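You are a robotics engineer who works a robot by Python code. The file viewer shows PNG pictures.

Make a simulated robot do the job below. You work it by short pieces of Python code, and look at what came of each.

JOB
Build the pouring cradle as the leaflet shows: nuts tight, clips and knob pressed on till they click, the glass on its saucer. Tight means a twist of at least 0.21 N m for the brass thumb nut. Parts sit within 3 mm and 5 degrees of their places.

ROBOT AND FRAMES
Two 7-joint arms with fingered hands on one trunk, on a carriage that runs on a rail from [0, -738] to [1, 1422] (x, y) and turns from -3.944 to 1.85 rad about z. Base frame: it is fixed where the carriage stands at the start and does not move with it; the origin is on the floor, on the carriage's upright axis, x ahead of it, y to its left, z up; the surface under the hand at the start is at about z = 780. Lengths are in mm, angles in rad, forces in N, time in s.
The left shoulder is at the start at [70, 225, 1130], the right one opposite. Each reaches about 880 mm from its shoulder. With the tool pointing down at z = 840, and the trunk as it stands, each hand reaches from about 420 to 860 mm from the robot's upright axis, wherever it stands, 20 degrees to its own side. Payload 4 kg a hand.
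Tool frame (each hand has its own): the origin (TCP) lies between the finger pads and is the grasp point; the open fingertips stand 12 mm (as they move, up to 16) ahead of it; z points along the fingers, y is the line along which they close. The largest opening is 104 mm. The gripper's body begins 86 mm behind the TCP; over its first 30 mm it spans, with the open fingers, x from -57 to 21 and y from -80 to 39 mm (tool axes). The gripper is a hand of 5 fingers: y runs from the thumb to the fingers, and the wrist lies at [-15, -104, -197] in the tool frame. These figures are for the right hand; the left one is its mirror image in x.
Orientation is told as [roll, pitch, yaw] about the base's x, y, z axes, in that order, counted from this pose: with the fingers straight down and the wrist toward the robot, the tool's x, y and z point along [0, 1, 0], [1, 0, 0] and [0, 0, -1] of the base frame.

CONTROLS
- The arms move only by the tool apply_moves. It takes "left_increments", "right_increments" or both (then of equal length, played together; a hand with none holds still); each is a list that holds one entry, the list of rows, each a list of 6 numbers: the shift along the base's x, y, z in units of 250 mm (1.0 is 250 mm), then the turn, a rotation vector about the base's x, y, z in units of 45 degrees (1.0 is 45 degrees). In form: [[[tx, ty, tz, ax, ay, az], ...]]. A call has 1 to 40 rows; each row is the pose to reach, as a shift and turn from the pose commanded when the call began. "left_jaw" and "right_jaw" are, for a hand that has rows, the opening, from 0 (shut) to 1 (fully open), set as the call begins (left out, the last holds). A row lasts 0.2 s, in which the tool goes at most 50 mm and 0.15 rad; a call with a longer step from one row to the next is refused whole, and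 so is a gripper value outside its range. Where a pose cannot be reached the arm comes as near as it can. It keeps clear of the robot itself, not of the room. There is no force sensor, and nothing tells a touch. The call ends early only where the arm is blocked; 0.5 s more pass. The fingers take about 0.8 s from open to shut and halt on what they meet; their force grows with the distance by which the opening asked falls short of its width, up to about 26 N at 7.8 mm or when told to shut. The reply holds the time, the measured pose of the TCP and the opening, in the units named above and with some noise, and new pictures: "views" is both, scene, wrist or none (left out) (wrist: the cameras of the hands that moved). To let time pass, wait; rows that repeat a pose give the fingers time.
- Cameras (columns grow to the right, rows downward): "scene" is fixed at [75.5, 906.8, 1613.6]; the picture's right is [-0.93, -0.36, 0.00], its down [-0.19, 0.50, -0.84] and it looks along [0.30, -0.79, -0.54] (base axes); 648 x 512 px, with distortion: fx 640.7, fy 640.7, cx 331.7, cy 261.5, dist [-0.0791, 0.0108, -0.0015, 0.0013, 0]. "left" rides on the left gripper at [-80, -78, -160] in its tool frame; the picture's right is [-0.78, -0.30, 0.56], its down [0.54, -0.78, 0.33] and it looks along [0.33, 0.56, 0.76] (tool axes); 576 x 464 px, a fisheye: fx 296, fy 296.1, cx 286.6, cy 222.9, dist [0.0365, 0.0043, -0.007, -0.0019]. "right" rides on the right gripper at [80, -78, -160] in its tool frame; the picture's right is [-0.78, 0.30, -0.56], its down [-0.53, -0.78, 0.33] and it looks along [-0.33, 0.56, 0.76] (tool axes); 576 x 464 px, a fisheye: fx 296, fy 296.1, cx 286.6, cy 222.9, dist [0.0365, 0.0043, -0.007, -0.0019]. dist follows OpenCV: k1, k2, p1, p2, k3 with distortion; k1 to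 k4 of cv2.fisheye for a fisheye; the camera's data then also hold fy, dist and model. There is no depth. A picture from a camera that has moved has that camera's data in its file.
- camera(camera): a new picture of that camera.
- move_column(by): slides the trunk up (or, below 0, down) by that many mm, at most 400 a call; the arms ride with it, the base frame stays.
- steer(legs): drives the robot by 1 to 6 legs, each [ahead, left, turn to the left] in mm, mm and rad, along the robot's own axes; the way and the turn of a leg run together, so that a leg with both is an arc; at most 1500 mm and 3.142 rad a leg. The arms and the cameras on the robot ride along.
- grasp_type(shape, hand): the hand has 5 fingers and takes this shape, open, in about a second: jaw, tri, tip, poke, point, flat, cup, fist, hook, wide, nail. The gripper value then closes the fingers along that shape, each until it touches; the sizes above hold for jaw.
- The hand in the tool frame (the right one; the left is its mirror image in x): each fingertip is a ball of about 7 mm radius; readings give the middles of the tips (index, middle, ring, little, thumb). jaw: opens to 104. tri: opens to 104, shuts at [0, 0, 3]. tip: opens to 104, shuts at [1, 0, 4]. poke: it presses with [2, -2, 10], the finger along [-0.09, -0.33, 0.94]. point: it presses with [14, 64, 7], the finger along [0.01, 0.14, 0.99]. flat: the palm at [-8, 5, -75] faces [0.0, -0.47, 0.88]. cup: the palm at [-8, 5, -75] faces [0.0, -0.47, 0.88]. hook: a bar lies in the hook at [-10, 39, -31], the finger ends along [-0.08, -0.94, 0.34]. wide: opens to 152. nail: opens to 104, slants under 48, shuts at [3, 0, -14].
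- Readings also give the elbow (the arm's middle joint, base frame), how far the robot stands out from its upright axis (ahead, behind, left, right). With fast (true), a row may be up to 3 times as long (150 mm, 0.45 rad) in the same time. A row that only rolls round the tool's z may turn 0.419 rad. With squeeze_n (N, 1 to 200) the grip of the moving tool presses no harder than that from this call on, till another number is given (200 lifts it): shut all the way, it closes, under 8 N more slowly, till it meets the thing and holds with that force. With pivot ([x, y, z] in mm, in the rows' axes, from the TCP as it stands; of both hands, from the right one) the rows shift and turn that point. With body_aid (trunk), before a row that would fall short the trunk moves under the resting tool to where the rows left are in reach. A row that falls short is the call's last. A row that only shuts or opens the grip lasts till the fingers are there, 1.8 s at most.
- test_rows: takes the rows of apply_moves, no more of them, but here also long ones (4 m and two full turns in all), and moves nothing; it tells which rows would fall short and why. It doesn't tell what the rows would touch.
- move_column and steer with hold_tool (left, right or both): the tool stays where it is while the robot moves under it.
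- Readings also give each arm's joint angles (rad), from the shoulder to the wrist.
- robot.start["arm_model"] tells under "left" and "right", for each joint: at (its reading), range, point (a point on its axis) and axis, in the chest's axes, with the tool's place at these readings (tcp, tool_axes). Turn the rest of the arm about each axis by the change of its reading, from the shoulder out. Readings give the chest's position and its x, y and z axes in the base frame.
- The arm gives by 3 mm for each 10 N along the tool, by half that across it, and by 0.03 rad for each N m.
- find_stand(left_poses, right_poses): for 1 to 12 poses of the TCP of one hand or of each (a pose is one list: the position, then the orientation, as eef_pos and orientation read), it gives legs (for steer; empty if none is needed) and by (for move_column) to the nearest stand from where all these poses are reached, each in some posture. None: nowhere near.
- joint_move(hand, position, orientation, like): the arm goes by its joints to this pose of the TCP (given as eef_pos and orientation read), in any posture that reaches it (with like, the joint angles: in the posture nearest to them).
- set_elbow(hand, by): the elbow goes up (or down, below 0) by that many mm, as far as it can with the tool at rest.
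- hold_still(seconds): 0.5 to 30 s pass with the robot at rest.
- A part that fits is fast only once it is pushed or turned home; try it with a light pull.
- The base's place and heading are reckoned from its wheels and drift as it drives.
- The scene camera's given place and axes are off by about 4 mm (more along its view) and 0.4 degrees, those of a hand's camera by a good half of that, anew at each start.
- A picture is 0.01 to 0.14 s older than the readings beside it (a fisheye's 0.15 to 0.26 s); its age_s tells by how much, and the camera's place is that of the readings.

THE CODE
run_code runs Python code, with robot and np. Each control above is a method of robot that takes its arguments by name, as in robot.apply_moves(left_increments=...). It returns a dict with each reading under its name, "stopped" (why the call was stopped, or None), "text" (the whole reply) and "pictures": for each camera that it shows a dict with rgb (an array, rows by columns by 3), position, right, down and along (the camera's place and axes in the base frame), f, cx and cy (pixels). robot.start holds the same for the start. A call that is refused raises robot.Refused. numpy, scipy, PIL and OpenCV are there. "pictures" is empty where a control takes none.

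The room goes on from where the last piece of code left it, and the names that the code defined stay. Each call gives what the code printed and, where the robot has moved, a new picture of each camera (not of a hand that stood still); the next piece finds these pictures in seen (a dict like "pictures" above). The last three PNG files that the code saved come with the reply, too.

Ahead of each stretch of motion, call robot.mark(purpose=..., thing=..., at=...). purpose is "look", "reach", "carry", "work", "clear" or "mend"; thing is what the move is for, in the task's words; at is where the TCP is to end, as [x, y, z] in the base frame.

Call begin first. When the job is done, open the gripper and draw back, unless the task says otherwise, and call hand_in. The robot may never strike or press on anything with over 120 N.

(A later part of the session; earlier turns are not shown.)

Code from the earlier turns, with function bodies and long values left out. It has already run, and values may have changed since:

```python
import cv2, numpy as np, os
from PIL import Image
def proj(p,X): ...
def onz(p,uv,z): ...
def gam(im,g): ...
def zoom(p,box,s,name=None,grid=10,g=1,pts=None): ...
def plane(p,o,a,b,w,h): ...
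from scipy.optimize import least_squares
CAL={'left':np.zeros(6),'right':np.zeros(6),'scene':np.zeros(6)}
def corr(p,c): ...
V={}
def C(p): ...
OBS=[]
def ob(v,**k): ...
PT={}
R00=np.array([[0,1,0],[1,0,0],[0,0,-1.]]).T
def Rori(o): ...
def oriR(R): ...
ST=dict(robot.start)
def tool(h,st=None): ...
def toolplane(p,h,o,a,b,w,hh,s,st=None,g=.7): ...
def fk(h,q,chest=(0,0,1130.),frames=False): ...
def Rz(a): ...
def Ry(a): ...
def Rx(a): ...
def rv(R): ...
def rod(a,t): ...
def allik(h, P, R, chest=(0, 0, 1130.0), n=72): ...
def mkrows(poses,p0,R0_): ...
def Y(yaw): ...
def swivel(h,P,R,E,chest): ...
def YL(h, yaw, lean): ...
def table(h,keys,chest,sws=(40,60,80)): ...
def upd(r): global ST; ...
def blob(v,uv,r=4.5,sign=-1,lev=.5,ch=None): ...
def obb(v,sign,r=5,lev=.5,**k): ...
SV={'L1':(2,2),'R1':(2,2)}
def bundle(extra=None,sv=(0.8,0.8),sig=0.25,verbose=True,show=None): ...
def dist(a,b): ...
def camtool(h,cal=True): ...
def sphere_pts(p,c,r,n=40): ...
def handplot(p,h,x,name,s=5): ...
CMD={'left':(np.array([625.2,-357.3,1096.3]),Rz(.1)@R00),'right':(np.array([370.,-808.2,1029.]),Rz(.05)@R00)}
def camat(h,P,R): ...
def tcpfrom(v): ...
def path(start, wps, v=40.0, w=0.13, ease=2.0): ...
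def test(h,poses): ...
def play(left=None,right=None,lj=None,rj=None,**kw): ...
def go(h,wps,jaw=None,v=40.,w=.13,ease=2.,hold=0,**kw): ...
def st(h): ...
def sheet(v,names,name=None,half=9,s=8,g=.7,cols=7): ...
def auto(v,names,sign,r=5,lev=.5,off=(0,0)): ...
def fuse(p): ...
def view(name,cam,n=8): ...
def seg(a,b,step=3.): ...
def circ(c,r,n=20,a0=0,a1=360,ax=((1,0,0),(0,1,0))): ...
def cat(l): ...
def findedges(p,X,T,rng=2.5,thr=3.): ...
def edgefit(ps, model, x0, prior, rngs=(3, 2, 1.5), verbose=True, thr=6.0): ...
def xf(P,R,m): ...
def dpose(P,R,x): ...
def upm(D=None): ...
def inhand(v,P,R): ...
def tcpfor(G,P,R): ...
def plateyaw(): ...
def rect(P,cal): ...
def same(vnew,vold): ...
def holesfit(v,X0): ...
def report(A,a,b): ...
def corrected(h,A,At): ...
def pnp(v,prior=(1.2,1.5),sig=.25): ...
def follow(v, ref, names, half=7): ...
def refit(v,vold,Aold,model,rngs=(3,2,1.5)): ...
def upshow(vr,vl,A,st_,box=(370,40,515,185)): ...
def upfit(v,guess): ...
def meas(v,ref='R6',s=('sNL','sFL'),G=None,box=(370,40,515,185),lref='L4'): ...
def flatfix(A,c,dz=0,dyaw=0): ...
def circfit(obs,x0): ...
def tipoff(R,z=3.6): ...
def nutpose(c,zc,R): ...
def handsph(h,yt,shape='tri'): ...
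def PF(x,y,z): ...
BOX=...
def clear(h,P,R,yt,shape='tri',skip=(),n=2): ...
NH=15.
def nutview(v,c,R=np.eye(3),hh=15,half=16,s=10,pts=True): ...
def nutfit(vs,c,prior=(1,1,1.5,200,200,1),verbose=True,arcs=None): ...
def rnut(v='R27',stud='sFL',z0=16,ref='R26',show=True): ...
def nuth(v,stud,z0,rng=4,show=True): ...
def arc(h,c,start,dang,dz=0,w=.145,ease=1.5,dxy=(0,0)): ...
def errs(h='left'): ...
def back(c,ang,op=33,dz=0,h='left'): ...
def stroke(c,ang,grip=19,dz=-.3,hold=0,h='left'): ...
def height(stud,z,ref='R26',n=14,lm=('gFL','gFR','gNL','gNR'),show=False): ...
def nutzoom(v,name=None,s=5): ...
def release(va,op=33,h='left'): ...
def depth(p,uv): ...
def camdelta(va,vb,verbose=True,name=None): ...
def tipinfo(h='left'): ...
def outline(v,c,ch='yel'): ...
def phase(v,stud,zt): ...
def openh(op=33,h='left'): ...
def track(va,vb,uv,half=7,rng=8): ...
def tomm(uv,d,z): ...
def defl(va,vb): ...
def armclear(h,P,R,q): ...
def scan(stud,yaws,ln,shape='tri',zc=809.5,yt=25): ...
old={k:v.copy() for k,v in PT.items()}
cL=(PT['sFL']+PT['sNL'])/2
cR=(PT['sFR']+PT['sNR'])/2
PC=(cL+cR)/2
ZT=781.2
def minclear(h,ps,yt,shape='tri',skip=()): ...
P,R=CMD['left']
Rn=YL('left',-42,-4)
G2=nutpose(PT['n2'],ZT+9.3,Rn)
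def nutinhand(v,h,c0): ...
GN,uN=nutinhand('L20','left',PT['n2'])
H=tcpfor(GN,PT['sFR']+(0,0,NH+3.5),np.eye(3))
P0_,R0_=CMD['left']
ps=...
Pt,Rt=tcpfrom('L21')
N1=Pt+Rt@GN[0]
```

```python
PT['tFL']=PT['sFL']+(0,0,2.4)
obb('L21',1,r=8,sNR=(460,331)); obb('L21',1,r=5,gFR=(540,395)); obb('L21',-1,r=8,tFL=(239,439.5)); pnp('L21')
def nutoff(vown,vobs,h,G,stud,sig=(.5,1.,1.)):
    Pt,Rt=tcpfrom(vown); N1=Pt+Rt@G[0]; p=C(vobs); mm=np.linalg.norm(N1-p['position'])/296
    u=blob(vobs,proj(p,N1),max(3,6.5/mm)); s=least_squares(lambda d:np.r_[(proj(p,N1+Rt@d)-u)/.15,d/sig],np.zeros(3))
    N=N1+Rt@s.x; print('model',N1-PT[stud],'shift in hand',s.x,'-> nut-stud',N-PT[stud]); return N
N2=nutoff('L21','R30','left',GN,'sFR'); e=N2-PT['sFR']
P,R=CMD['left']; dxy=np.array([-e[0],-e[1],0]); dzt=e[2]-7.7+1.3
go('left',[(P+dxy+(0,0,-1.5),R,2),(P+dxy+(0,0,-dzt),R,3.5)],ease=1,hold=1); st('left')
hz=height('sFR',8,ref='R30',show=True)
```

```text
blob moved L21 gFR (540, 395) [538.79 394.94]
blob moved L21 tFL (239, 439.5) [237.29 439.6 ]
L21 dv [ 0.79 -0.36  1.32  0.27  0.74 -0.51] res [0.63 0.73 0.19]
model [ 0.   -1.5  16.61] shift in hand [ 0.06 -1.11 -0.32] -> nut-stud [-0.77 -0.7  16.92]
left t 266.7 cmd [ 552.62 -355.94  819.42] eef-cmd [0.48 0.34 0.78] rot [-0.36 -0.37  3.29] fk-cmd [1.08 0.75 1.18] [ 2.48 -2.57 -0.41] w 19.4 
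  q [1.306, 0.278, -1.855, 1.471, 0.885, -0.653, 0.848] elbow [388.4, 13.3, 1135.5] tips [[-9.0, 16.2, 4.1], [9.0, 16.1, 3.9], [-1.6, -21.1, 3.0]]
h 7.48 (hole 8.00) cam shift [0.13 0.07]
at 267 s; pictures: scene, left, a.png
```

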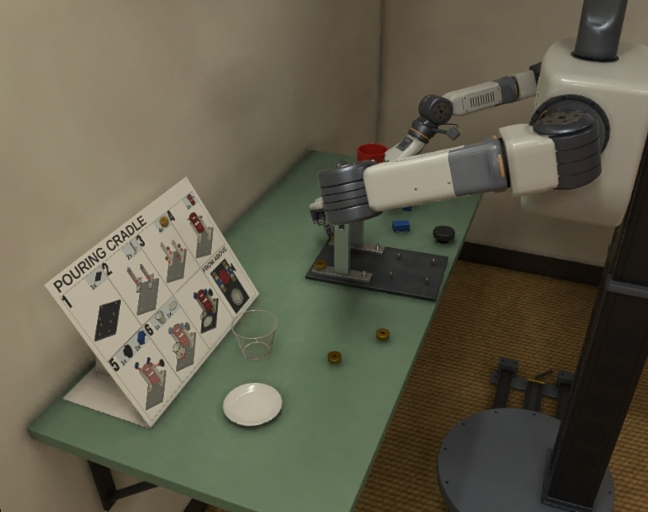

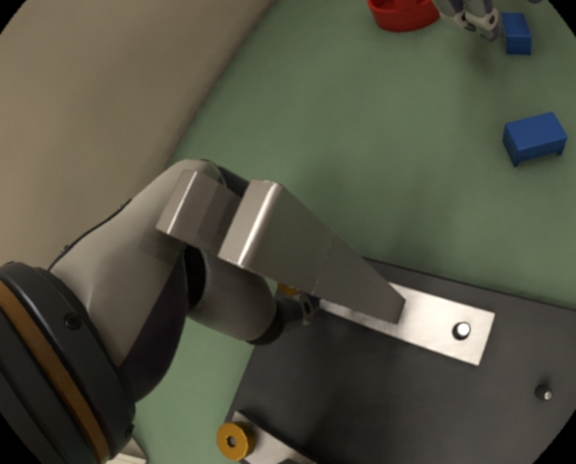

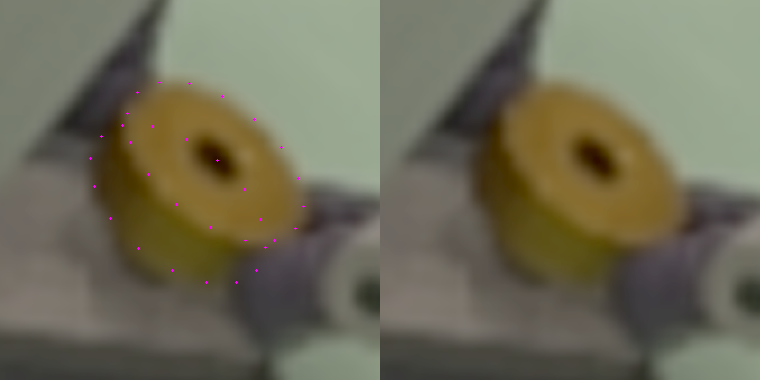

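```python
P,R=CMD['left']; cN=P+R@(GN[0]+(0.06,-1.11,-.32)); print(cN-PT['sFR'])
ps=arc('left',cN,CMD['left'],-84,dz=-.3); print(test('left',ps),minclear('left',ps,20,skip=('sFR',)))
robot.mark(purpose='work',thing='brass thumb nut 2',at=list(ps[-1][0]))
play(left=ps); print(tipinfo())
def backto(c,yaw,ln,ztip,op=33,h='left',ctr=(0,1.3,3.4)):
    # open and swing back so that the pinch is centred on c
    R=YL(h,yaw,ln); P=np.array([c[0],c[1],ztip])-R@np.array(ctr,float); P0,R0=CMD[h]
    ang=np.degrees(rv(R@R0.T)[2]); e=arc(h,c,CMD[h],ang)[-1][0]
    ps=arc(h,c,CMD[h],ang,dz=(P-e)[2],dxy=(P-e)[:2]); play(**{h:[CMD[h]]+ps,h[0]+'j':op/102})
cS=PT['sFR']+(0.2,0,0); zt=lambda hz,stud:PT[stud][2]+hz-5.4
hm=7.5-.29
backto(cS,-42,-4,zt(hm,'sFR')); hz=height('sFR',hm,ref='R30')
for i in range(8):
    stroke(cS,84,grip=18.5,dz=-.28); hm-=.28; backto(cS,-42,-4,zt(hm,'sFR')); hz=height('sFR',hm,ref='R30')
```

```text
[0.   1.51 8.3 ]
every row is in reach 4.0:colR/idx
w 18.7 tips [[-9.0, 16.2], [9.0, 16.1], [-0.7, -19.2]] dpos [ 0.  -0.1 -0.5]
h 8.11 (hole 7.71) cam shift [ 0.11 -0.03]
t277 dpos [-0.9  0.3 -0.6] yaw 5.1 3.2 w 21.8 tipx [-9.0, 9.0, 0.0] elb 1116 | h 7.73 (hole 7.18) cam shift [0.02 0.11]
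t284 dpos [-1.1 -1.1 -0. ] yaw 0.1 -3.2 w 22.7 tipx [-9.2, 8.6, 0.1] elb 1113 | h 7.26 (hole 6.90) cam shift [0.05 0.33]
t291 dpos [-0.1 -0.  -0. ] yaw -0.9 -0.7 w 21.0 tipx [-9.9, 9.4, -0.5] elb 1112 | h 6.99 (hole 6.87) cam shift [-0.01 -0.01]
t298 dpos [-1.  -0.2 -1. ] yaw 2.1 -1.8 w 22.3 tipx [-8.3, 9.1, -1.5] elb 1115 | h 6.67 (hole 6.09) cam shift [0.14 0.1 ]
t306 dpos [-1.  -0.3  0. ] yaw 2.1 -2.0 w 21.2 tipx [-8.7, 9.2, -0.1] elb 1114 | h 5.98 (hole 6.31) cam shift [0.08 0.02]
t314 dpos [ 0.5 -0.5 -1.2] yaw -0.9 0.9 w 21.5 tipx [-9.5, 8.8, -0.1] elb 1113 | h 6.20 (hole 5.78) cam shift [0.11 0.13]
t321 dpos [ 0.1 -0.1 -1.6] yaw 1.1 -1.1 w 20.9 tipx [-8.8, 8.6, 0.6] elb 1115 | h 6.21 (hole 5.25) cam shift [ 0.11 -0.03]
t330 dpos [ 0.5  0.7 -0.9] yaw 2.1 1.8 w 21.7 tipx [-8.7, 9.9, -0.1] elb 1110 | h 4.81 (hole 4.97) cam shift [0.07 0.32]
at 333 s; pictures: scene, left
```

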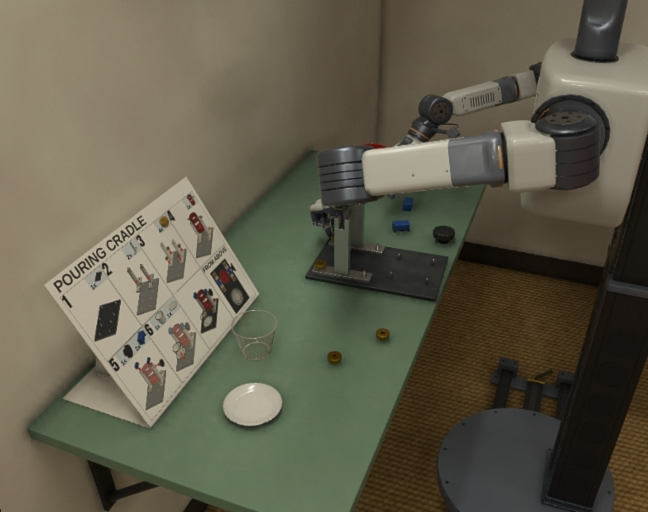

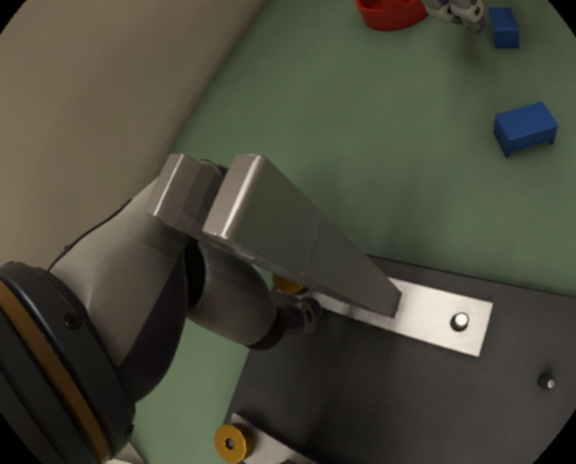

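```python
for i in range(8):
    stroke(cS,84,grip=18.5,dz=-.28); hm-=.28
    if i==7: break
    backto(cS,-42,-4,zt(hm,'sFR')); hz=height('sFR',hm,ref='R30')
def tighten(stud,c,y0,ln,ang,grip,nmax,h='left',phf=None,still=2,ctr=(0,1.3,3.4),hmin=2.6):
    global hm
    openh(h=h); view('Pa',h,20); ph,im=phase('Pa',stud,hm); ims=[im]; k=0; print()
    for i in range(nmax):
        backto(c,y0,ln,zt(max(hm,hmin),stud),h=h,ctr=ctr)
        stroke(c,ang,grip=grip,dz=-.2 if hm>hmin else 0,hold=1,h=h); view('Pg',h,8); openh(h=h); view('Pa',h,20)
        x=camdelta('Pg','Pa',verbose=False); p2,im=phase('Pa',stud,max(hm-.2,2.4)); ims.append(im); d=(ph-p2+7.5)%30-7.5; ph=p2
        print('turned %.0f (mod 30), spring-back %.1f mrad'%(d,x[5])); hm=max(hm-.25,2.4)
        k=k+1 if abs(d)<3.5 else 0
        if k>=still: break
    Image.fromarray(np.vstack(ims[-6:])).save('a.png')
tighten('sFR',cS,-51,-4,75,17.5,4)
```

```text
t337 dpos [-0.5 -0.6 -0.2] yaw 5.1 3.3 w 20.4 tipx [-9.4, 8.6, -0.2] elb 1114 | h 4.50 (hole 4.69) cam shift [0.   0.24]
t345 dpos [-0.4  0.3 -0.3] yaw 3.1 1.0 w 22.3 tipx [-9.2, 8.7, -0.1] elb 1114 | h 4.42 (hole 4.66) cam shift [-0.03  0.18]
t352 dpos [-0.9 -0.4 -1.2] yaw 4.1 3.3 w 22.5 tipx [-9.0, 9.2, 0.6] elb 1114 | h 3.95 (hole 4.38) cam shift [0.08 0.02]
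t361 dpos [ 0.4 -0.6 -0.9] yaw -0.9 -1.0 w 21.3 tipx [-8.8, 8.2, -0.3] elb 1110 | h 3.92 (hole 4.35) cam shift [0.02 0.1 ]
t368 dpos [-0.9 -0.2 -1.1] yaw -0.9 -0.8 w 21.1 tipx [-8.7, 8.7, 0.3] elb 1112 | h 3.52 (hole 3.82) cam shift [0.08 0.27]
t375 dpos [-0.2 -0.9 -1.1] yaw -0.9 -3.7 w 22.0 tipx [-9.5, 8.9, 0.7] elb 1115 | h 4.00 (hole 3.54) cam shift [0.08 0.14]
t383 dpos [-0.6 -0.3 -1.9] yaw -1.9 -4.2 w 21.3 tipx [-8.7, 9.1, 0.0] elb 1112 | h 2.85 (hole 3.51) cam shift [0.04 0.11]
t390 dpos [-0.3 -0.4 -2.2] yaw 0.1 -2.8 w 22.2 tipx [-9.1, 8.0, 0.0] elb 1112 | Pa phase 13.1 amp 0.11 n 54; 
t398 dpos [-0.8 -0.1 -1. ] yaw 4.1 2.8 w 20.6 tipx [-8.3, 9.4, -1.3] elb 1112 | Pa phase 7.5 amp 0.06 n 53; turned 6 (mod 30), spring-back -5.5 mrad
t406 dpos [-0.  -0.5 -1.4] yaw 0.1 -1.2 w 20.0 tipx [-8.9, 8.2, 2.2] elb 1112 | Pa phase 10.0 amp 0.07 n 53; turned -2 (mod 30), spring-back -1.5 mrad
t413 dpos [-0.  -1.7 -0.2] yaw 1.1 0.8 w 20.1 tipx [-9.0, 8.1, 2.0] elb 1112 | Pa phase 7.6 amp 0.12 n 49; turned 2 (mod 30), spring-back -3.9 mrad
at 415 s; pictures: scene, left, a.png
```

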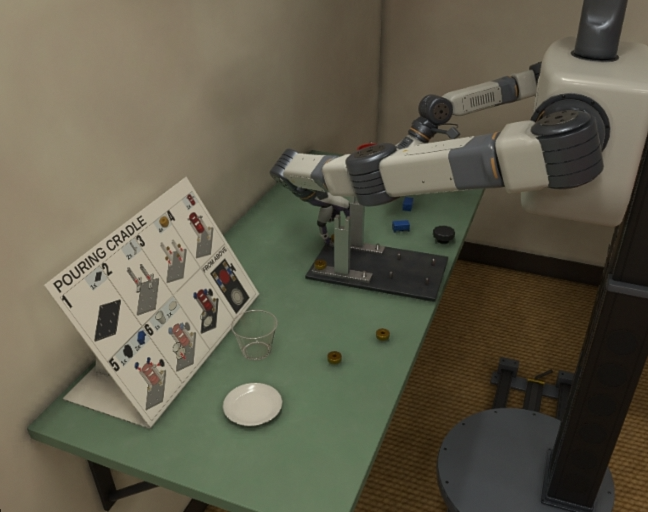

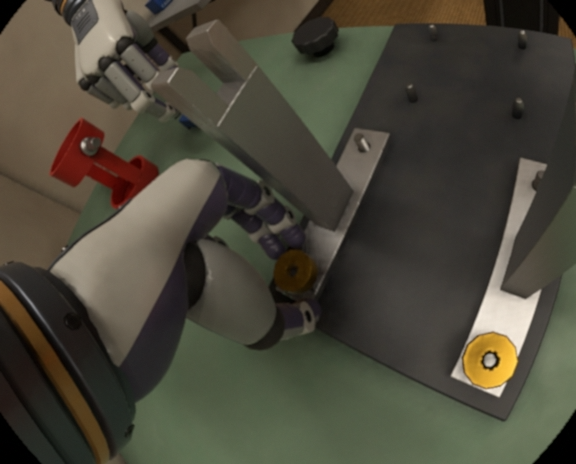

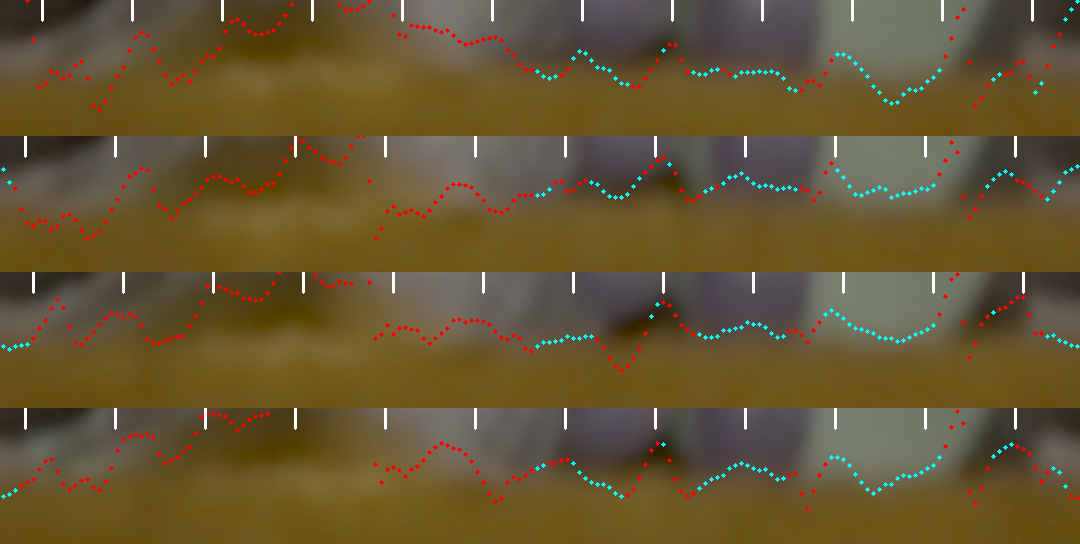

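```python
def outline(v,c):
    p=C(v); g=(p['rgb'].astype(np.float32)/255)**2.2; yel=g[...,0]-g[...,2]
    th=np.radians(np.arange(0,360,2.)); rr=np.arange(9.5,18,.05); c=np.array(c,float)
    for it in range(4):
        X=c+np.stack([np.cos(th)[:,None]*rr,np.sin(th)[:,None]*rr,0*th[:,None]*rr],-1); U=proj(p,X).astype(np.float32)
        I=cv2.remap(yel,U[...,0],U[...,1],cv2.INTER_CUBIC); A=cv2.remap(p['rgb'].astype(np.float32),U[...,0],U[...,1],cv2.INTER_CUBIC)
        ins=I[:,42:56].mean(1); out=I[:,112:126].mean(1)
        r=rr[52]+.05*np.clip((I[:,52:118]-out[:,None])/(ins-out+1e-9)[:,None],0,1.1).sum(1)
        toc=p['position'][:2]-c[:2]; ok=((np.cos(th)*toc[0]+np.sin(th)*toc[1])/np.linalg.norm(toc)<.1)&(np.abs(out)<.4*ins)&(ins>.5*np.median(ins))
        B=np.c_[np.ones_like(th),np.cos(th),np.sin(th)]; k=least_squares(lambda k:np.r_[(B@k-r)[ok]/.2,(k[0]-13.7)/.05,k[1:]/3],[13.7,0,0],loss='cauchy').x
        c=c+(k[1],k[2],0)
    return th,r,ok,A,c
def check(stud,c,y0,ln,grip=17.5,h='left',ctr=(0,1.3,3.4),steps=(15,30)):
    backto(c,y0,ln,zt(2.6,stud),h=h,ctr=ctr); view('Q0',h,24); ims=[phase('Q0',stud,2.5)[1]]; print()
    for k,a in enumerate(steps):
        ps=arc(h,c,CMD[h],-a,w=.1,ease=1); play(**{h:([CMD[h]] if k==0 else [])+ps+[ps[-1]],h[0]+'j':grip/102}); view('Q%d'%(k+1),h,24); ims.append(phase('Q%d'%(k+1),stud,2.5)[1]); print(tipinfo(h))
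    openh(h=h); view('Q9',h,24); camdelta('Q%d'%len(steps),'Q9'); ims.append(phase('Q9',stud,2.5)[1])
    Image.fromarray(np.vstack(ims)).save('a.png')
phase('Pa','sFR',2.5); print()
check('sFR',cS,-76,-4)
Image.fromarray(np.hstack([nutzoom(v,s=2.5) for v in ('Q0','Q1','Q2','Q9')])).save('b.png')
```

```text
Pa phase 6.5 amp 0.16 n 29; 
Q0 phase 10.2 amp 0.18 n 27; 
Q1 phase 7.5 amp 0.11 n 52; w 21.0 tips [[-9.1, 18.3], [10.4, 14.7], [0.1, -16.8]] dpos [ 2.6  0.1 -1.6]
Q2 phase 13.1 amp 0.02 n 41; w 20.7 tips [[-9.1, 18.3], [8.7, 16.4], [2.1, -17.2]] dpos [ 1.9 -2.1 -0.7]
hand moved [-2.03  1.81  0.43] turned mrad [ 2.94  2.74 -5.7 ] sd [0.12 0.22 0.11] n 120 med 0.23
Q9 phase 6.9 amp 0.10 n 38;
at 423 s; pictures: scene, left, a.png, b.png
```

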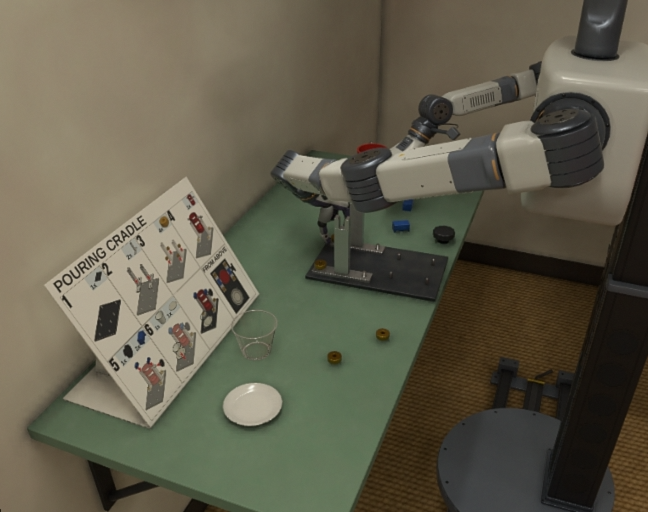

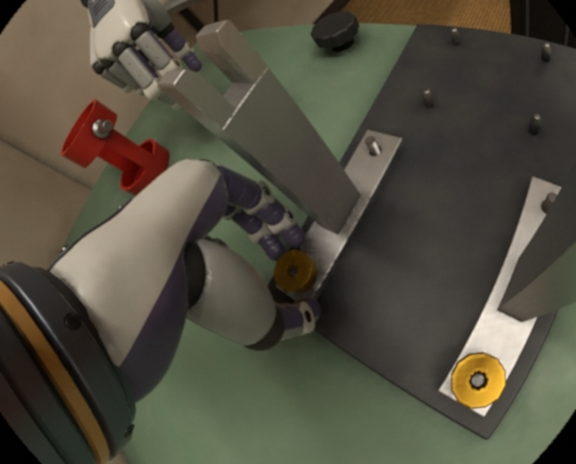

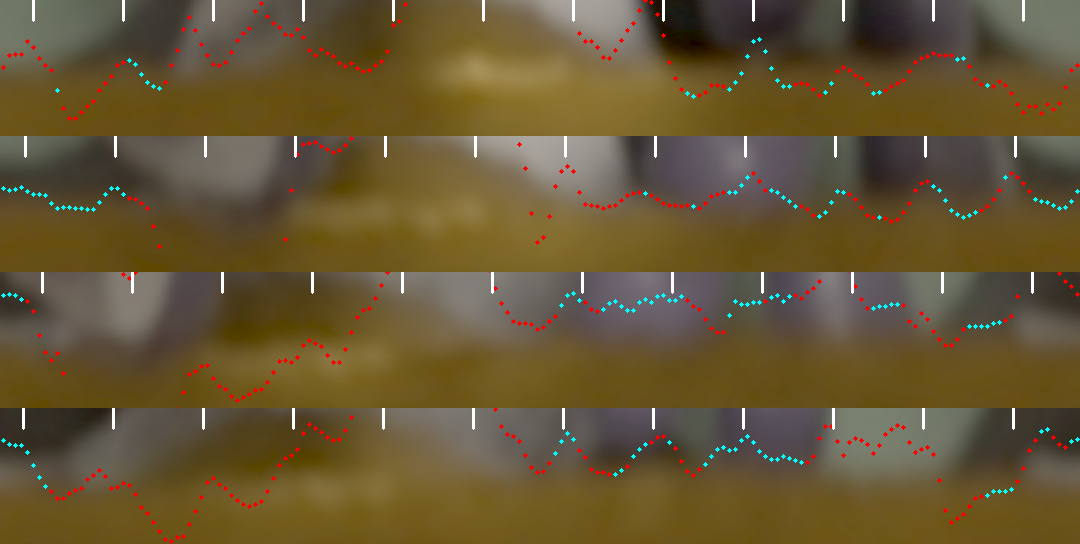

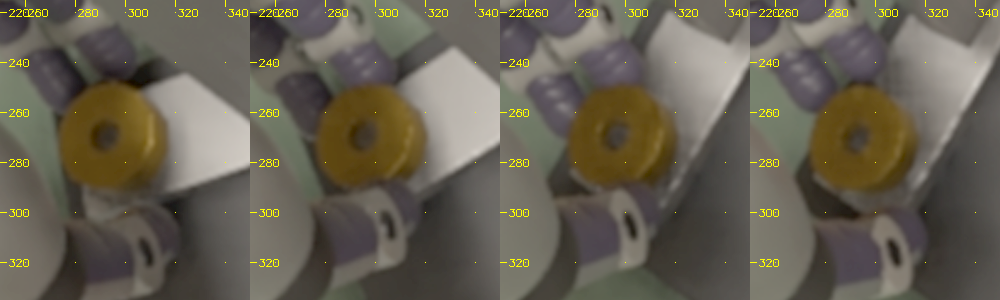

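```python
BOX['nFR']=((52,-62,808.5),(14,14,7.5)); PT['tFR']=PT['sFR']+(0,0,2.4)
P,R=CMD['left']; Rn=YL('left',-62,32); G3=nutpose(PT['n3'],ZT+9.6,Rn); print(G3[0])
ps=path(CMD['left'],[(P+(5,0,30),R,20),(P+(12,10,130),Rz(25)@R,40),(np.array([530,-230,985.]),YL('left',-80,8),42),(np.array([440,-50,940.]),YL('left',-68,24),42),(G3[0]+(-8,0,45),Rn,35)])
print(len(ps),test('left',ps+[G3]),minclear('left',ps[2:],25,skip=('nFR','sFR','footR')))
robot.mark(purpose='reach',thing='brass thumb nut 3',at=list(G3[0]))
play(left=ps); upd(robot.grasp_type(shape='tip',hand='left')); st('left'); print(ST['left_fingertips'])
```

```text
[407.66  34.05 793.85]
19 every row is in reach 14.5:colR/idx
left t 427.8 cmd [399.66  34.05 838.85] eef-cmd [-0.16  0.35 -1.75] rot [3.29 2.32 0.11] fk-cmd [ 0.41  0.85 -1.11] [ 1.    2.23 -2.95] w 92.5 
  q [1.154, 1.513, -1.99, 2.224, -0.103, -0.368, 0.541] elbow [102.9, 274.9, 1208.1] tips [[-0.7, 57.8, 2.3], [9.7, -5.3, -45.1], [0.3, -58.6, 2.5]]
[[-0.7, 57.8, 2.3], [9.7, -5.3, -45.1], [24.8, -6.7, -56.2], [36.7, -9.7, -62.1], [0.3, -58.6, 2.5]]
at 428 s; pictures: scene, left
```

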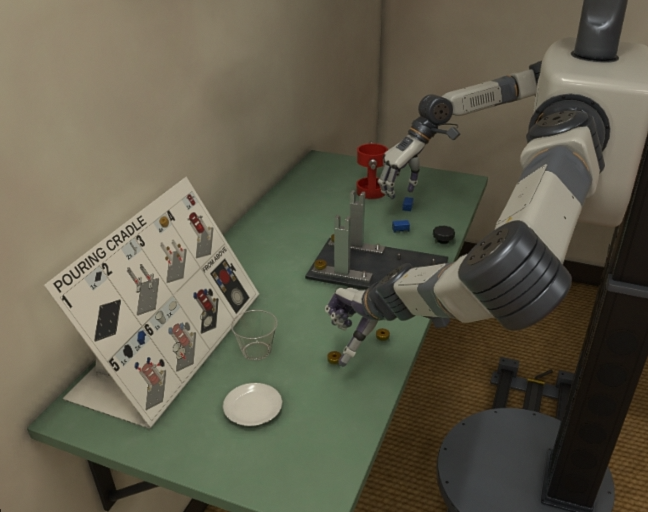

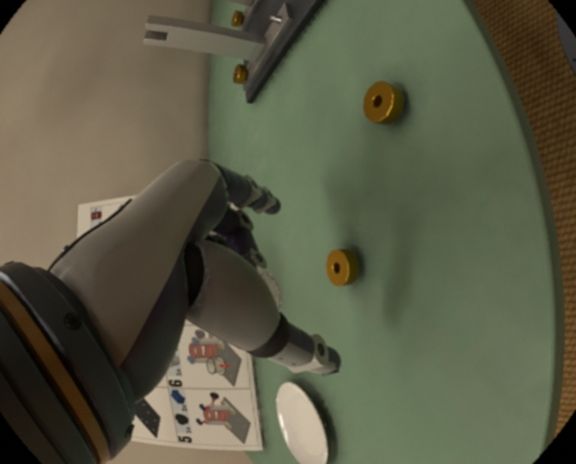

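```python
view('L30','left'); auto('L30',['n3','n4'],-1,r=6); pnp('L30')
upd(robot.set_elbow(hand='left',by=-130))
go('left',[(G3[0]+(0,0,14),Rn,18)],jaw=.42,hold=1); st('left'); view('L31','left'); auto('L31',['n3','n4'],-1,r=6); pnp('L31')
Image.fromarray(np.vstack([sheet(v,['n3','n4','sNL','tFL','tFR','cFL','sNR'],cols=7) for v in ('L30','L31')])).save('a.png')
```

```text
L30 dv [ 0.3   1.26  0.45 -0.36  0.13 -0.15] res [0.05 0.04]
left t 437.0 cmd [407.66  34.05 807.85] eef-cmd [ 0.24  1.35 -0.65] rot [3.29 2.32 0.11] fk-cmd [ 0.61  1.08 -0.18] [ 2.08  1.95 -1.97] w 40.6 
  q [-0.433, 1.194, -0.244, 2.135, 0.541, -0.431, -0.382] elbow [33.8, 250.7, 1102.5] tips [[-1.2, 26.3, 5.2], [9.2, -3.8, -46.8], [0.1, -29.6, 3.2]]
L31 dv [ 0.08  0.75  0.22 -0.25  0.11 -0.28] res [0.05 0.04]
at 437 s; pictures: scene, left, a.png
```

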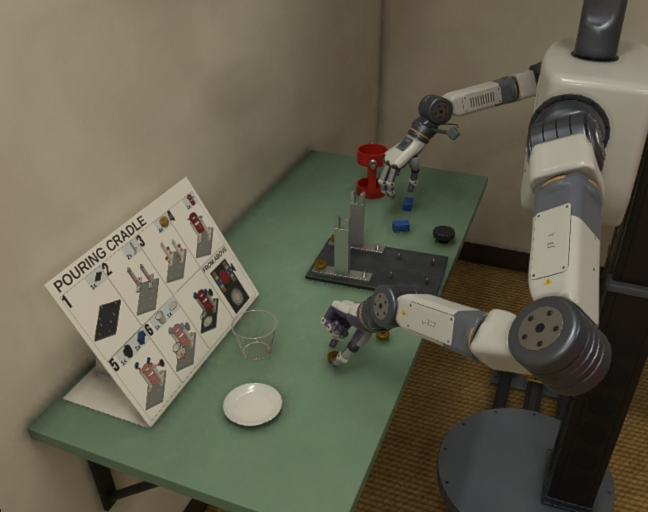

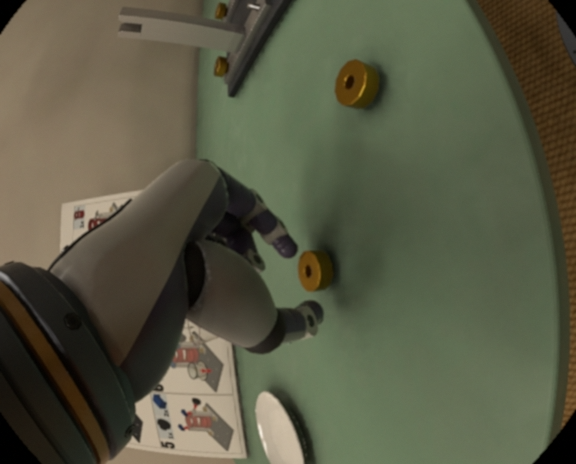

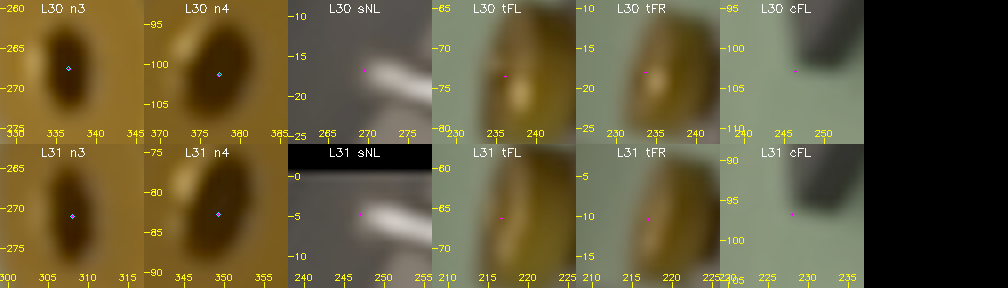

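```python
def YL(h,yaw,lean,roll=None):
    if roll is None: roll=-2 if lean>20 else 0
    return Rz(yaw)@Ry(roll)@R00@Ry(lean if h=='left' else -lean)
CT=np.array([-.5,-1.3,4.1])
Pt,Rt=tcpfrom('L31'); off=Pt-CMD['left'][0]; print(off)
Rn=YL('left',-62,32); Pg=np.array([*PT['n3'][:2],ZT+9.8])-Rn@CT-off*.7
go('left',[(Pg,Rn)],v=8,ease=1.5); play(left=[CMD['left']]*2,lj=21.5/102); st('left'); view('L32','left',12)
auto('L32',['n4'],-1,r=6); pnp('L32')
Pt,Rt=tcpfrom('L32'); A=nutfit(['L32'],PT['n3'],prior=(1.5,1.5,.3,100,100,1)); print(A[0]-PT['n3'],Rt.T@(A[0]-Pt),Pt-CMD['left'][0])
zoom(C('L32'),(250,215,350,335),6,'a.png',g=.6,pts=np.vstack([xf(*A,circ((0,0,0),13.6,24))[0],A[0]]))
```

```text
[ 0.46  1.34 -0.81]
left t 439.8 cmd [408.02  32.16 795.35] eef-cmd [ 0.18 -0.46  0.05] rot [-1.26  2.17 -0.98] fk-cmd [1.33 0.13 0.07] [-0.51  0.57 -2.34] w 23.5 
  q [-0.424, 1.166, -0.274, 2.093, 0.539, -0.367, -0.4] elbow [28.7, 247.4, 1093.7] tips [[-0.5, 17.4, 3.9], [8.7, -4.4, -55.9], [-0.1, -19.6, 3.0]]
L32 dv [ 0.5   0.82  0.27 -0.19  0.1   0.08] res [0.02]
fit [  0.63  -0.7    0.07  -2.   -25.15  -0.  ] sd [ 0.59  0.14  0.3  11.46  7.16  1.  ] n 36 med 0.21 out 4
[ 0.63 -0.7   0.07] [ 2.08 -0.7  -0.42] [ 0.93  0.71 -0.62]
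at 440 s; pictures: scene, left, a.png
```

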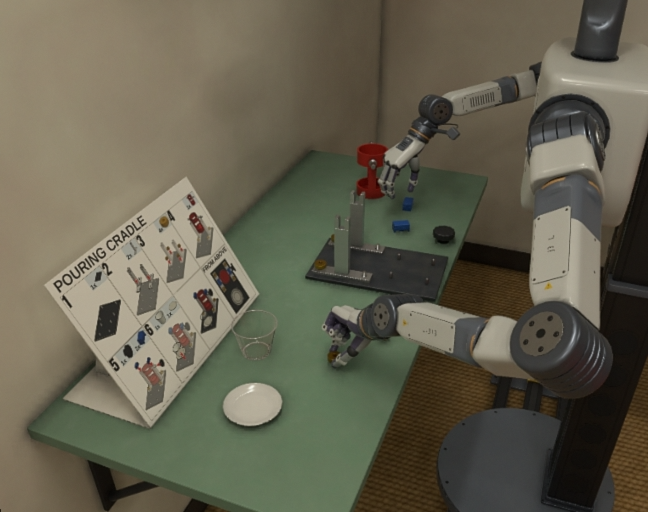

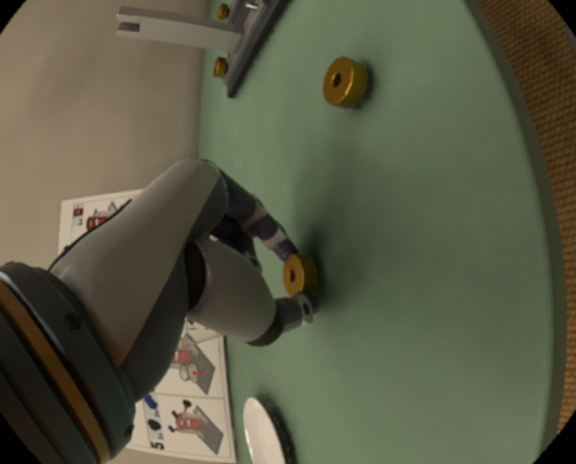

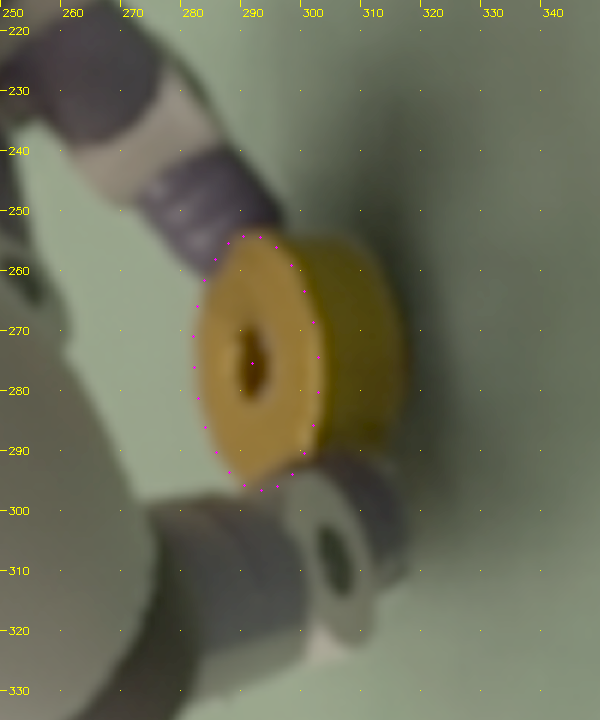

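```python
GN=(Rt.T@(A[0]-Pt),Rt.T)
H=tcpfor(GN,PT['sNL']+(0,0,NH+3.5),np.eye(3)); P0_,R0_=CMD['left']
ps=path(CMD['left'],[(P0_+(0,-15,45),R0_,25),(H[0]+(-6,10,14),H[1],42),(H[0],H[1],12)])
print(len(ps),test('left',ps+arc('left',PT['sNL'],(H[0]-(0,0,11),H[1]),-86)),minclear('left',ps[1:],20,'tip'))
robot.mark(purpose='carry',thing='brass thumb nut 3',at=list(H[0]-(0,0,11)))
play(left=ps+[ps[-1]]); st('left'); view('L33','left',12); view('R31','right',14); same('R31','R26'); follow('R31','R26',['gFL','gFR','gNL','gNR','sNR']); pnp('R31')
Pt,Rt=tcpfrom('L33'); N1=Pt+Rt@GN[0]; print(N1-PT['sNL'])
Image.fromarray(np.hstack([zoom(C('L33'),(190,60,450,380),2.5,g=.7,grid=20,pts=[PT[k] for k in ('sNL','sNR','gFL','gFR','gNR','gNL','tFL','tFR')]+[N1]),zoom(C('R31'),(155,0,215,80),10,g=.7,pts=np.vstack([PT['sNL'],N1,circ(N1,13.6)[0]]))])).save('a.png')
```

```text
12 every row is in reach 3.2:colL/curl
left t 443.0 cmd [ 439.89 -239.28  830.56] eef-cmd [ 0.21 -0.02 -1.36] rot [0.02 0.6  0.32] fk-cmd [ 1.61  0.63 -1.06] [-0.29 -1.24  0.41] w 24.0 
  q [0.063, 0.363, -0.731, 2.142, 0.016, -1.124, -0.379] elbow [106.8, 47.2, 908.3] tips [[-0.5, 17.4, 3.9], [7.8, -3.0, -56.3], [-0.1, -19.6, 3.0]]
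R31 dv [-0.99  0.12  0.93 -0.26 -0.1  -0.46] res [0.08 0.18 0.04 0.13 0.05]
[ 0.89  0.61 17.38]
at 443 s; pictures: scene, left, a.png
```

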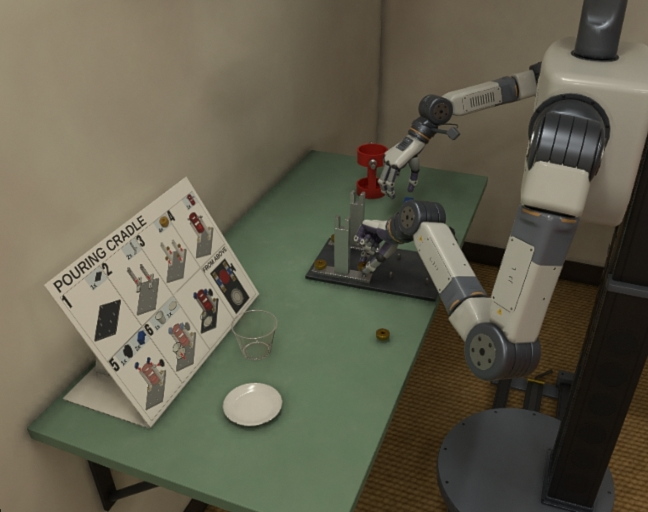

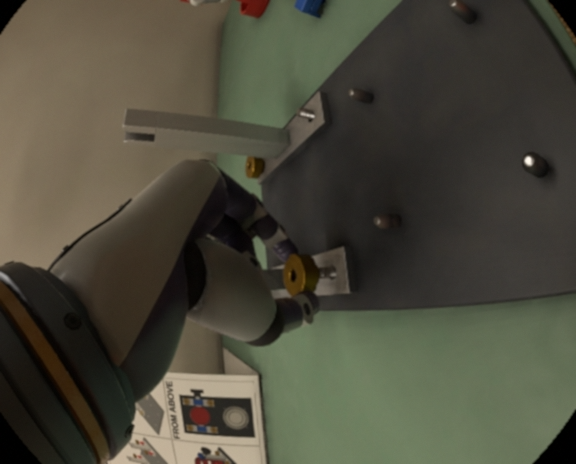

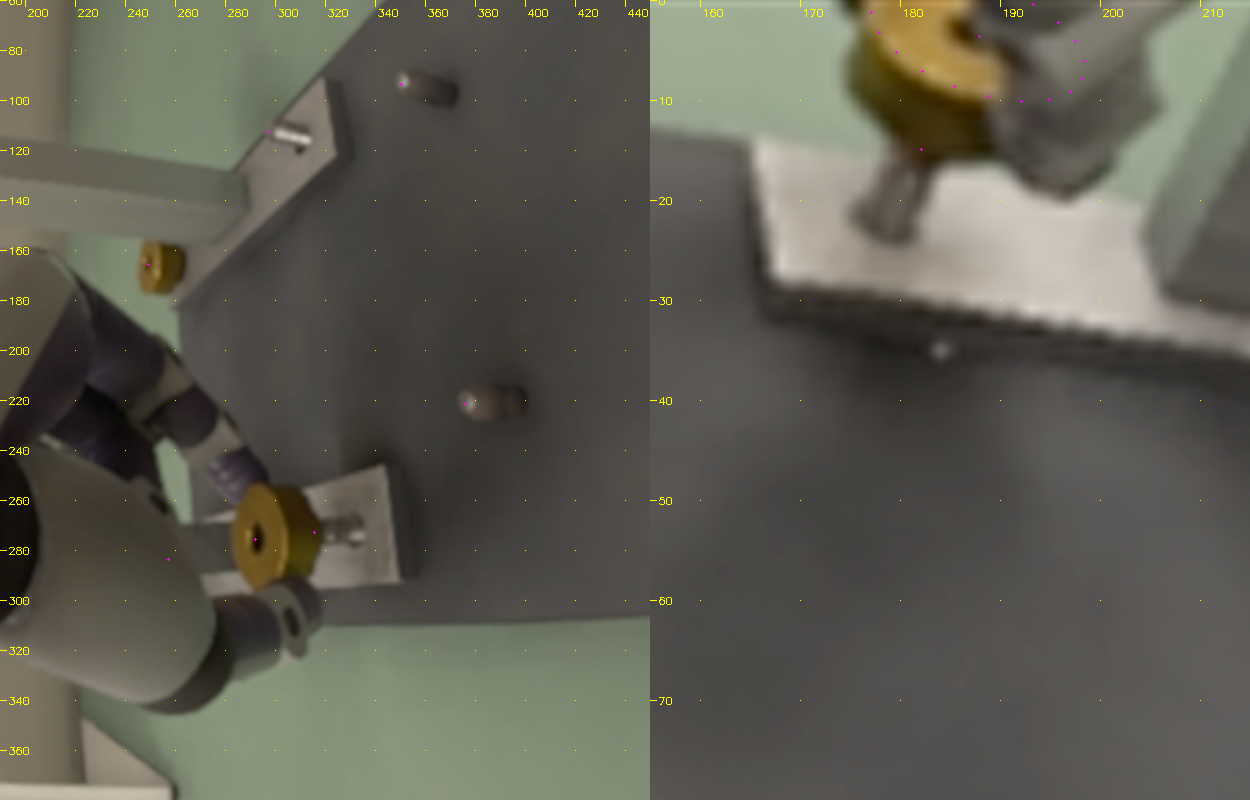

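```python
def pegm(k,p,z0=-11,z1=-3.5,r=4.):
    d=PT[k]-p['position']; n=np.cross(d,(0,0,1)); n/=np.linalg.norm(n)
    return cat([seg(PT[k]+s*r*n+(0,0,z0),PT[k]+s*r*n+(0,0,z1),1.5) for s in (-1,1)])
def camfit(v,model,prior=(1.2,1.5),keep=.25):
    p=V[v]; d=np.array(p.get('dv',np.zeros(6)),float); l=[(PT[n],uv) for w,n,uv in OBS if w==v and n in PT]
    for rg in (3,2,1.5):
        q=corr(p,CAL[p['cam']]+d); u,n,ok,g=findedges(q,*model,rg,4)
        def f(d):
            q=corr(p,CAL[p['cam']]+d)
            return np.r_[(((proj(q,model[0])-u)*n).sum(1)/.8)[ok],np.concatenate([(proj(q,X)-uv)/.3 for X,uv in l]+[[]]),d/np.repeat(prior,3)]
        s=least_squares(f,d,loss='cauchy'); d=s.x
    p['dv']=d; print(v,'dv',d,'n',ok.sum(),'med %.2f'%(np.median(np.abs(s.fun[:ok.sum()]))*.8))
p=C('L33'); M=cat([pegm(k,p) for k in ('gFL','gFR','gNL','gNR')]+[pegm('sNR',p,-9,-1),pegm('sNL',p,-11,-5)])
ob('L33',gFL=(376.8,221.5),gFR=(351.3,93)); obb('L33',-1,r=3,tFR=(249,165.5)); camfit('L33',M)
A=nutfit(['L33'],N1,prior=(1,1,1,100,100,1))
Pt,Rt=tcpfrom('L33'); N1=Pt+Rt@GN[0]; print('model',N1-PT['sNL'],'px',proj(C('L33'),N1),blob('L33',(292.4,275.6),6),blob('L32',(292.4,275.6),6),'right px',proj(C('R31'),N1))
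zoom(C('L33'),(270,195,410,310),7,'a.png',g=.6,pts=np.vstack([M[0],PT['sNL']+np.arange(-12,22,3)[:,None]*(0,0,1),PT['gFL']]))
```

```text
L33 dv [-0.28  1.67  1.52  6.45  0.22  0.02] n 58 med 0.18
fit [  0.59  -0.01  -0.5    4.8  -40.45   0.  ] sd [ 1.24  0.16  0.65 15.26 11.47  1.  ] n 35 med 0.27 out 1
model [ 2.6   0.73 16.8 ] px [291.99 275.45] [293.1  275.65] [292.15 275.51] right px [189.04   4.23]
at 443 s; pictures: a.png
```

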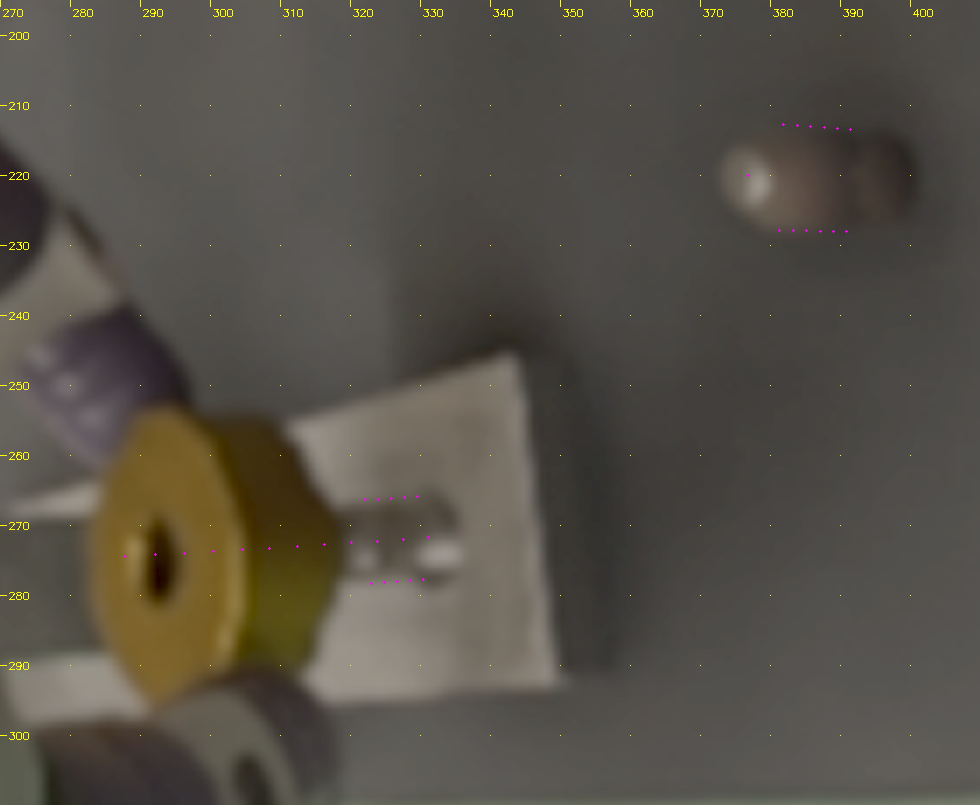

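```python
P,R=CMD['left']; dxy=np.array([-.4,-.6,0])
go('left',[(P+dxy+(0,0,-1.5),R,2),(P+dxy+(0,0,-10.5),R,3.5)],ease=1,hold=1); st('left')
view('L34','left',12); print(blob('L34',(292.4,275.6),6))
zoom(C('L34'),(270,225,370,310),7,'b.png',g=.6,pts=np.vstack([PT['sNL']+np.arange(-12,22,3)[:,None]*(0,0,1)]))
hz=height('sNL',8,ref='R31',show=True)
```

```text
left t 444.7 cmd [ 439.49 -239.88  820.06] eef-cmd [ 0.91 -0.42 -0.36] rot [0.02 0.6  0.32] fk-cmd [ 0.74  0.13 -0.93] [-0.05  0.46  0.53] w 24.1 
  q [0.051, 0.363, -0.737, 2.119, 0.003, -1.094, -0.374] elbow [103.2, 47.0, 907.7] tips [[-0.5, 17.4, 3.9], [8.4, -3.8, -53.5], [-0.1, -19.6, 3.0]]
[292.73 276.33]
h 8.06 (hole 8.50) cam shift [ 0.06 -0.06]
at 445 s; pictures: scene, left, b.png, a.png
```

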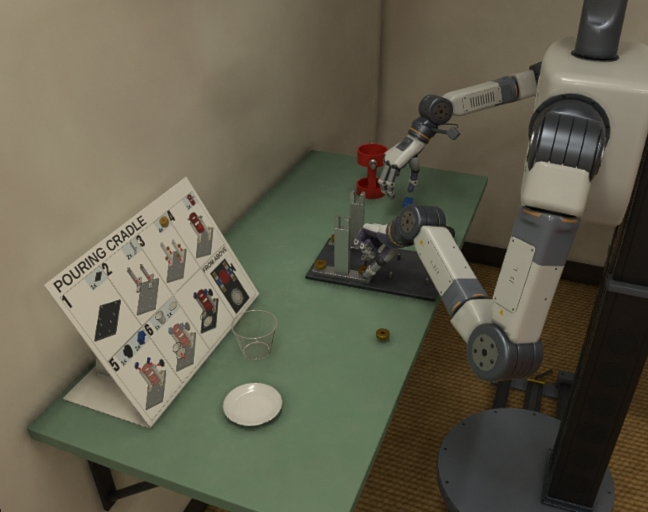

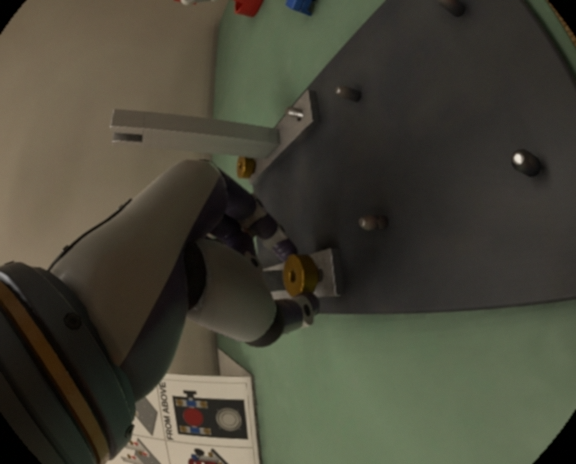

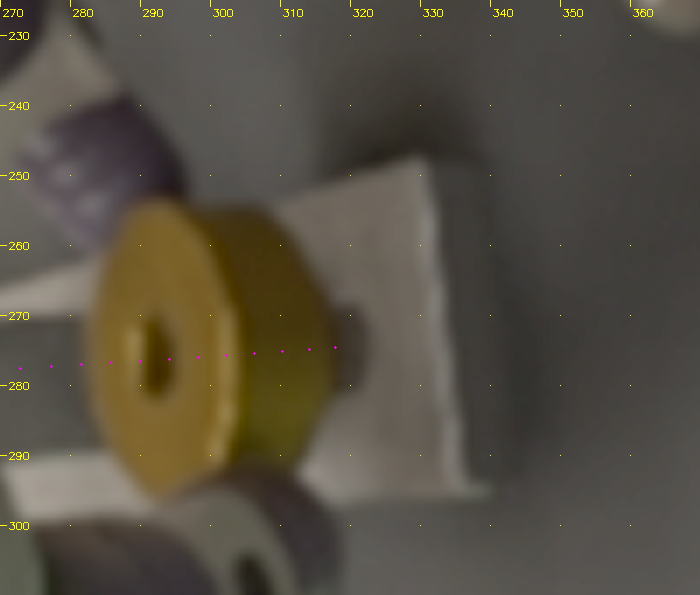

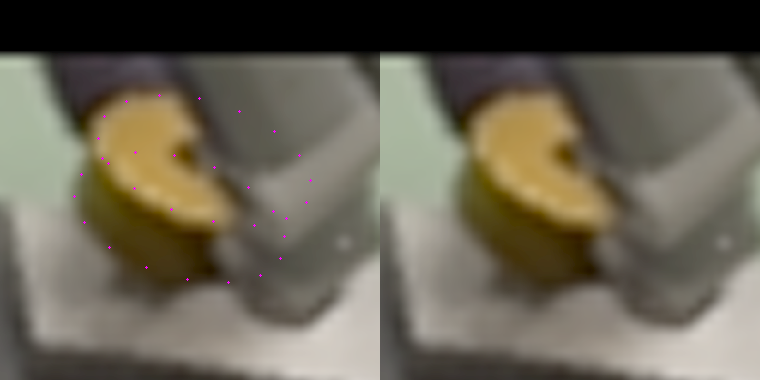

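```python
P,R=CMD['left']; cN=P+R@GN[0]; print(cN-PT['sNL'])
ps=arc('left',cN,CMD['left'],-86,dz=-.8); print(test('left',ps),minclear('left',ps,20,'tip',skip=('sNL',)))
robot.mark(purpose='work',thing='brass thumb nut 3',at=list(ps[-1][0]))
play(left=ps+[ps[-1]]); print(tipinfo(),ST['left_elbow']); view('L35','left',12)
zoom(C('L35'),(250,215,370,335),5,'a.png',g=.6,pts=np.vstack([PT['sNL']+np.arange(-12,22,3)[:,None]*(0,0,1)]))
```

```text
[-0.4 -0.6  8. ]
every row is in reach 6.6:colL/curl
w 22.4 tips [[-0.2, 18.5], [9.3, -4.1], [-0.1, -19.6]] dpos [ 0.8  0.7 -0.8] [256.0, 125.2, 1015.9]
at 448 s; pictures: scene, left, a.png
```

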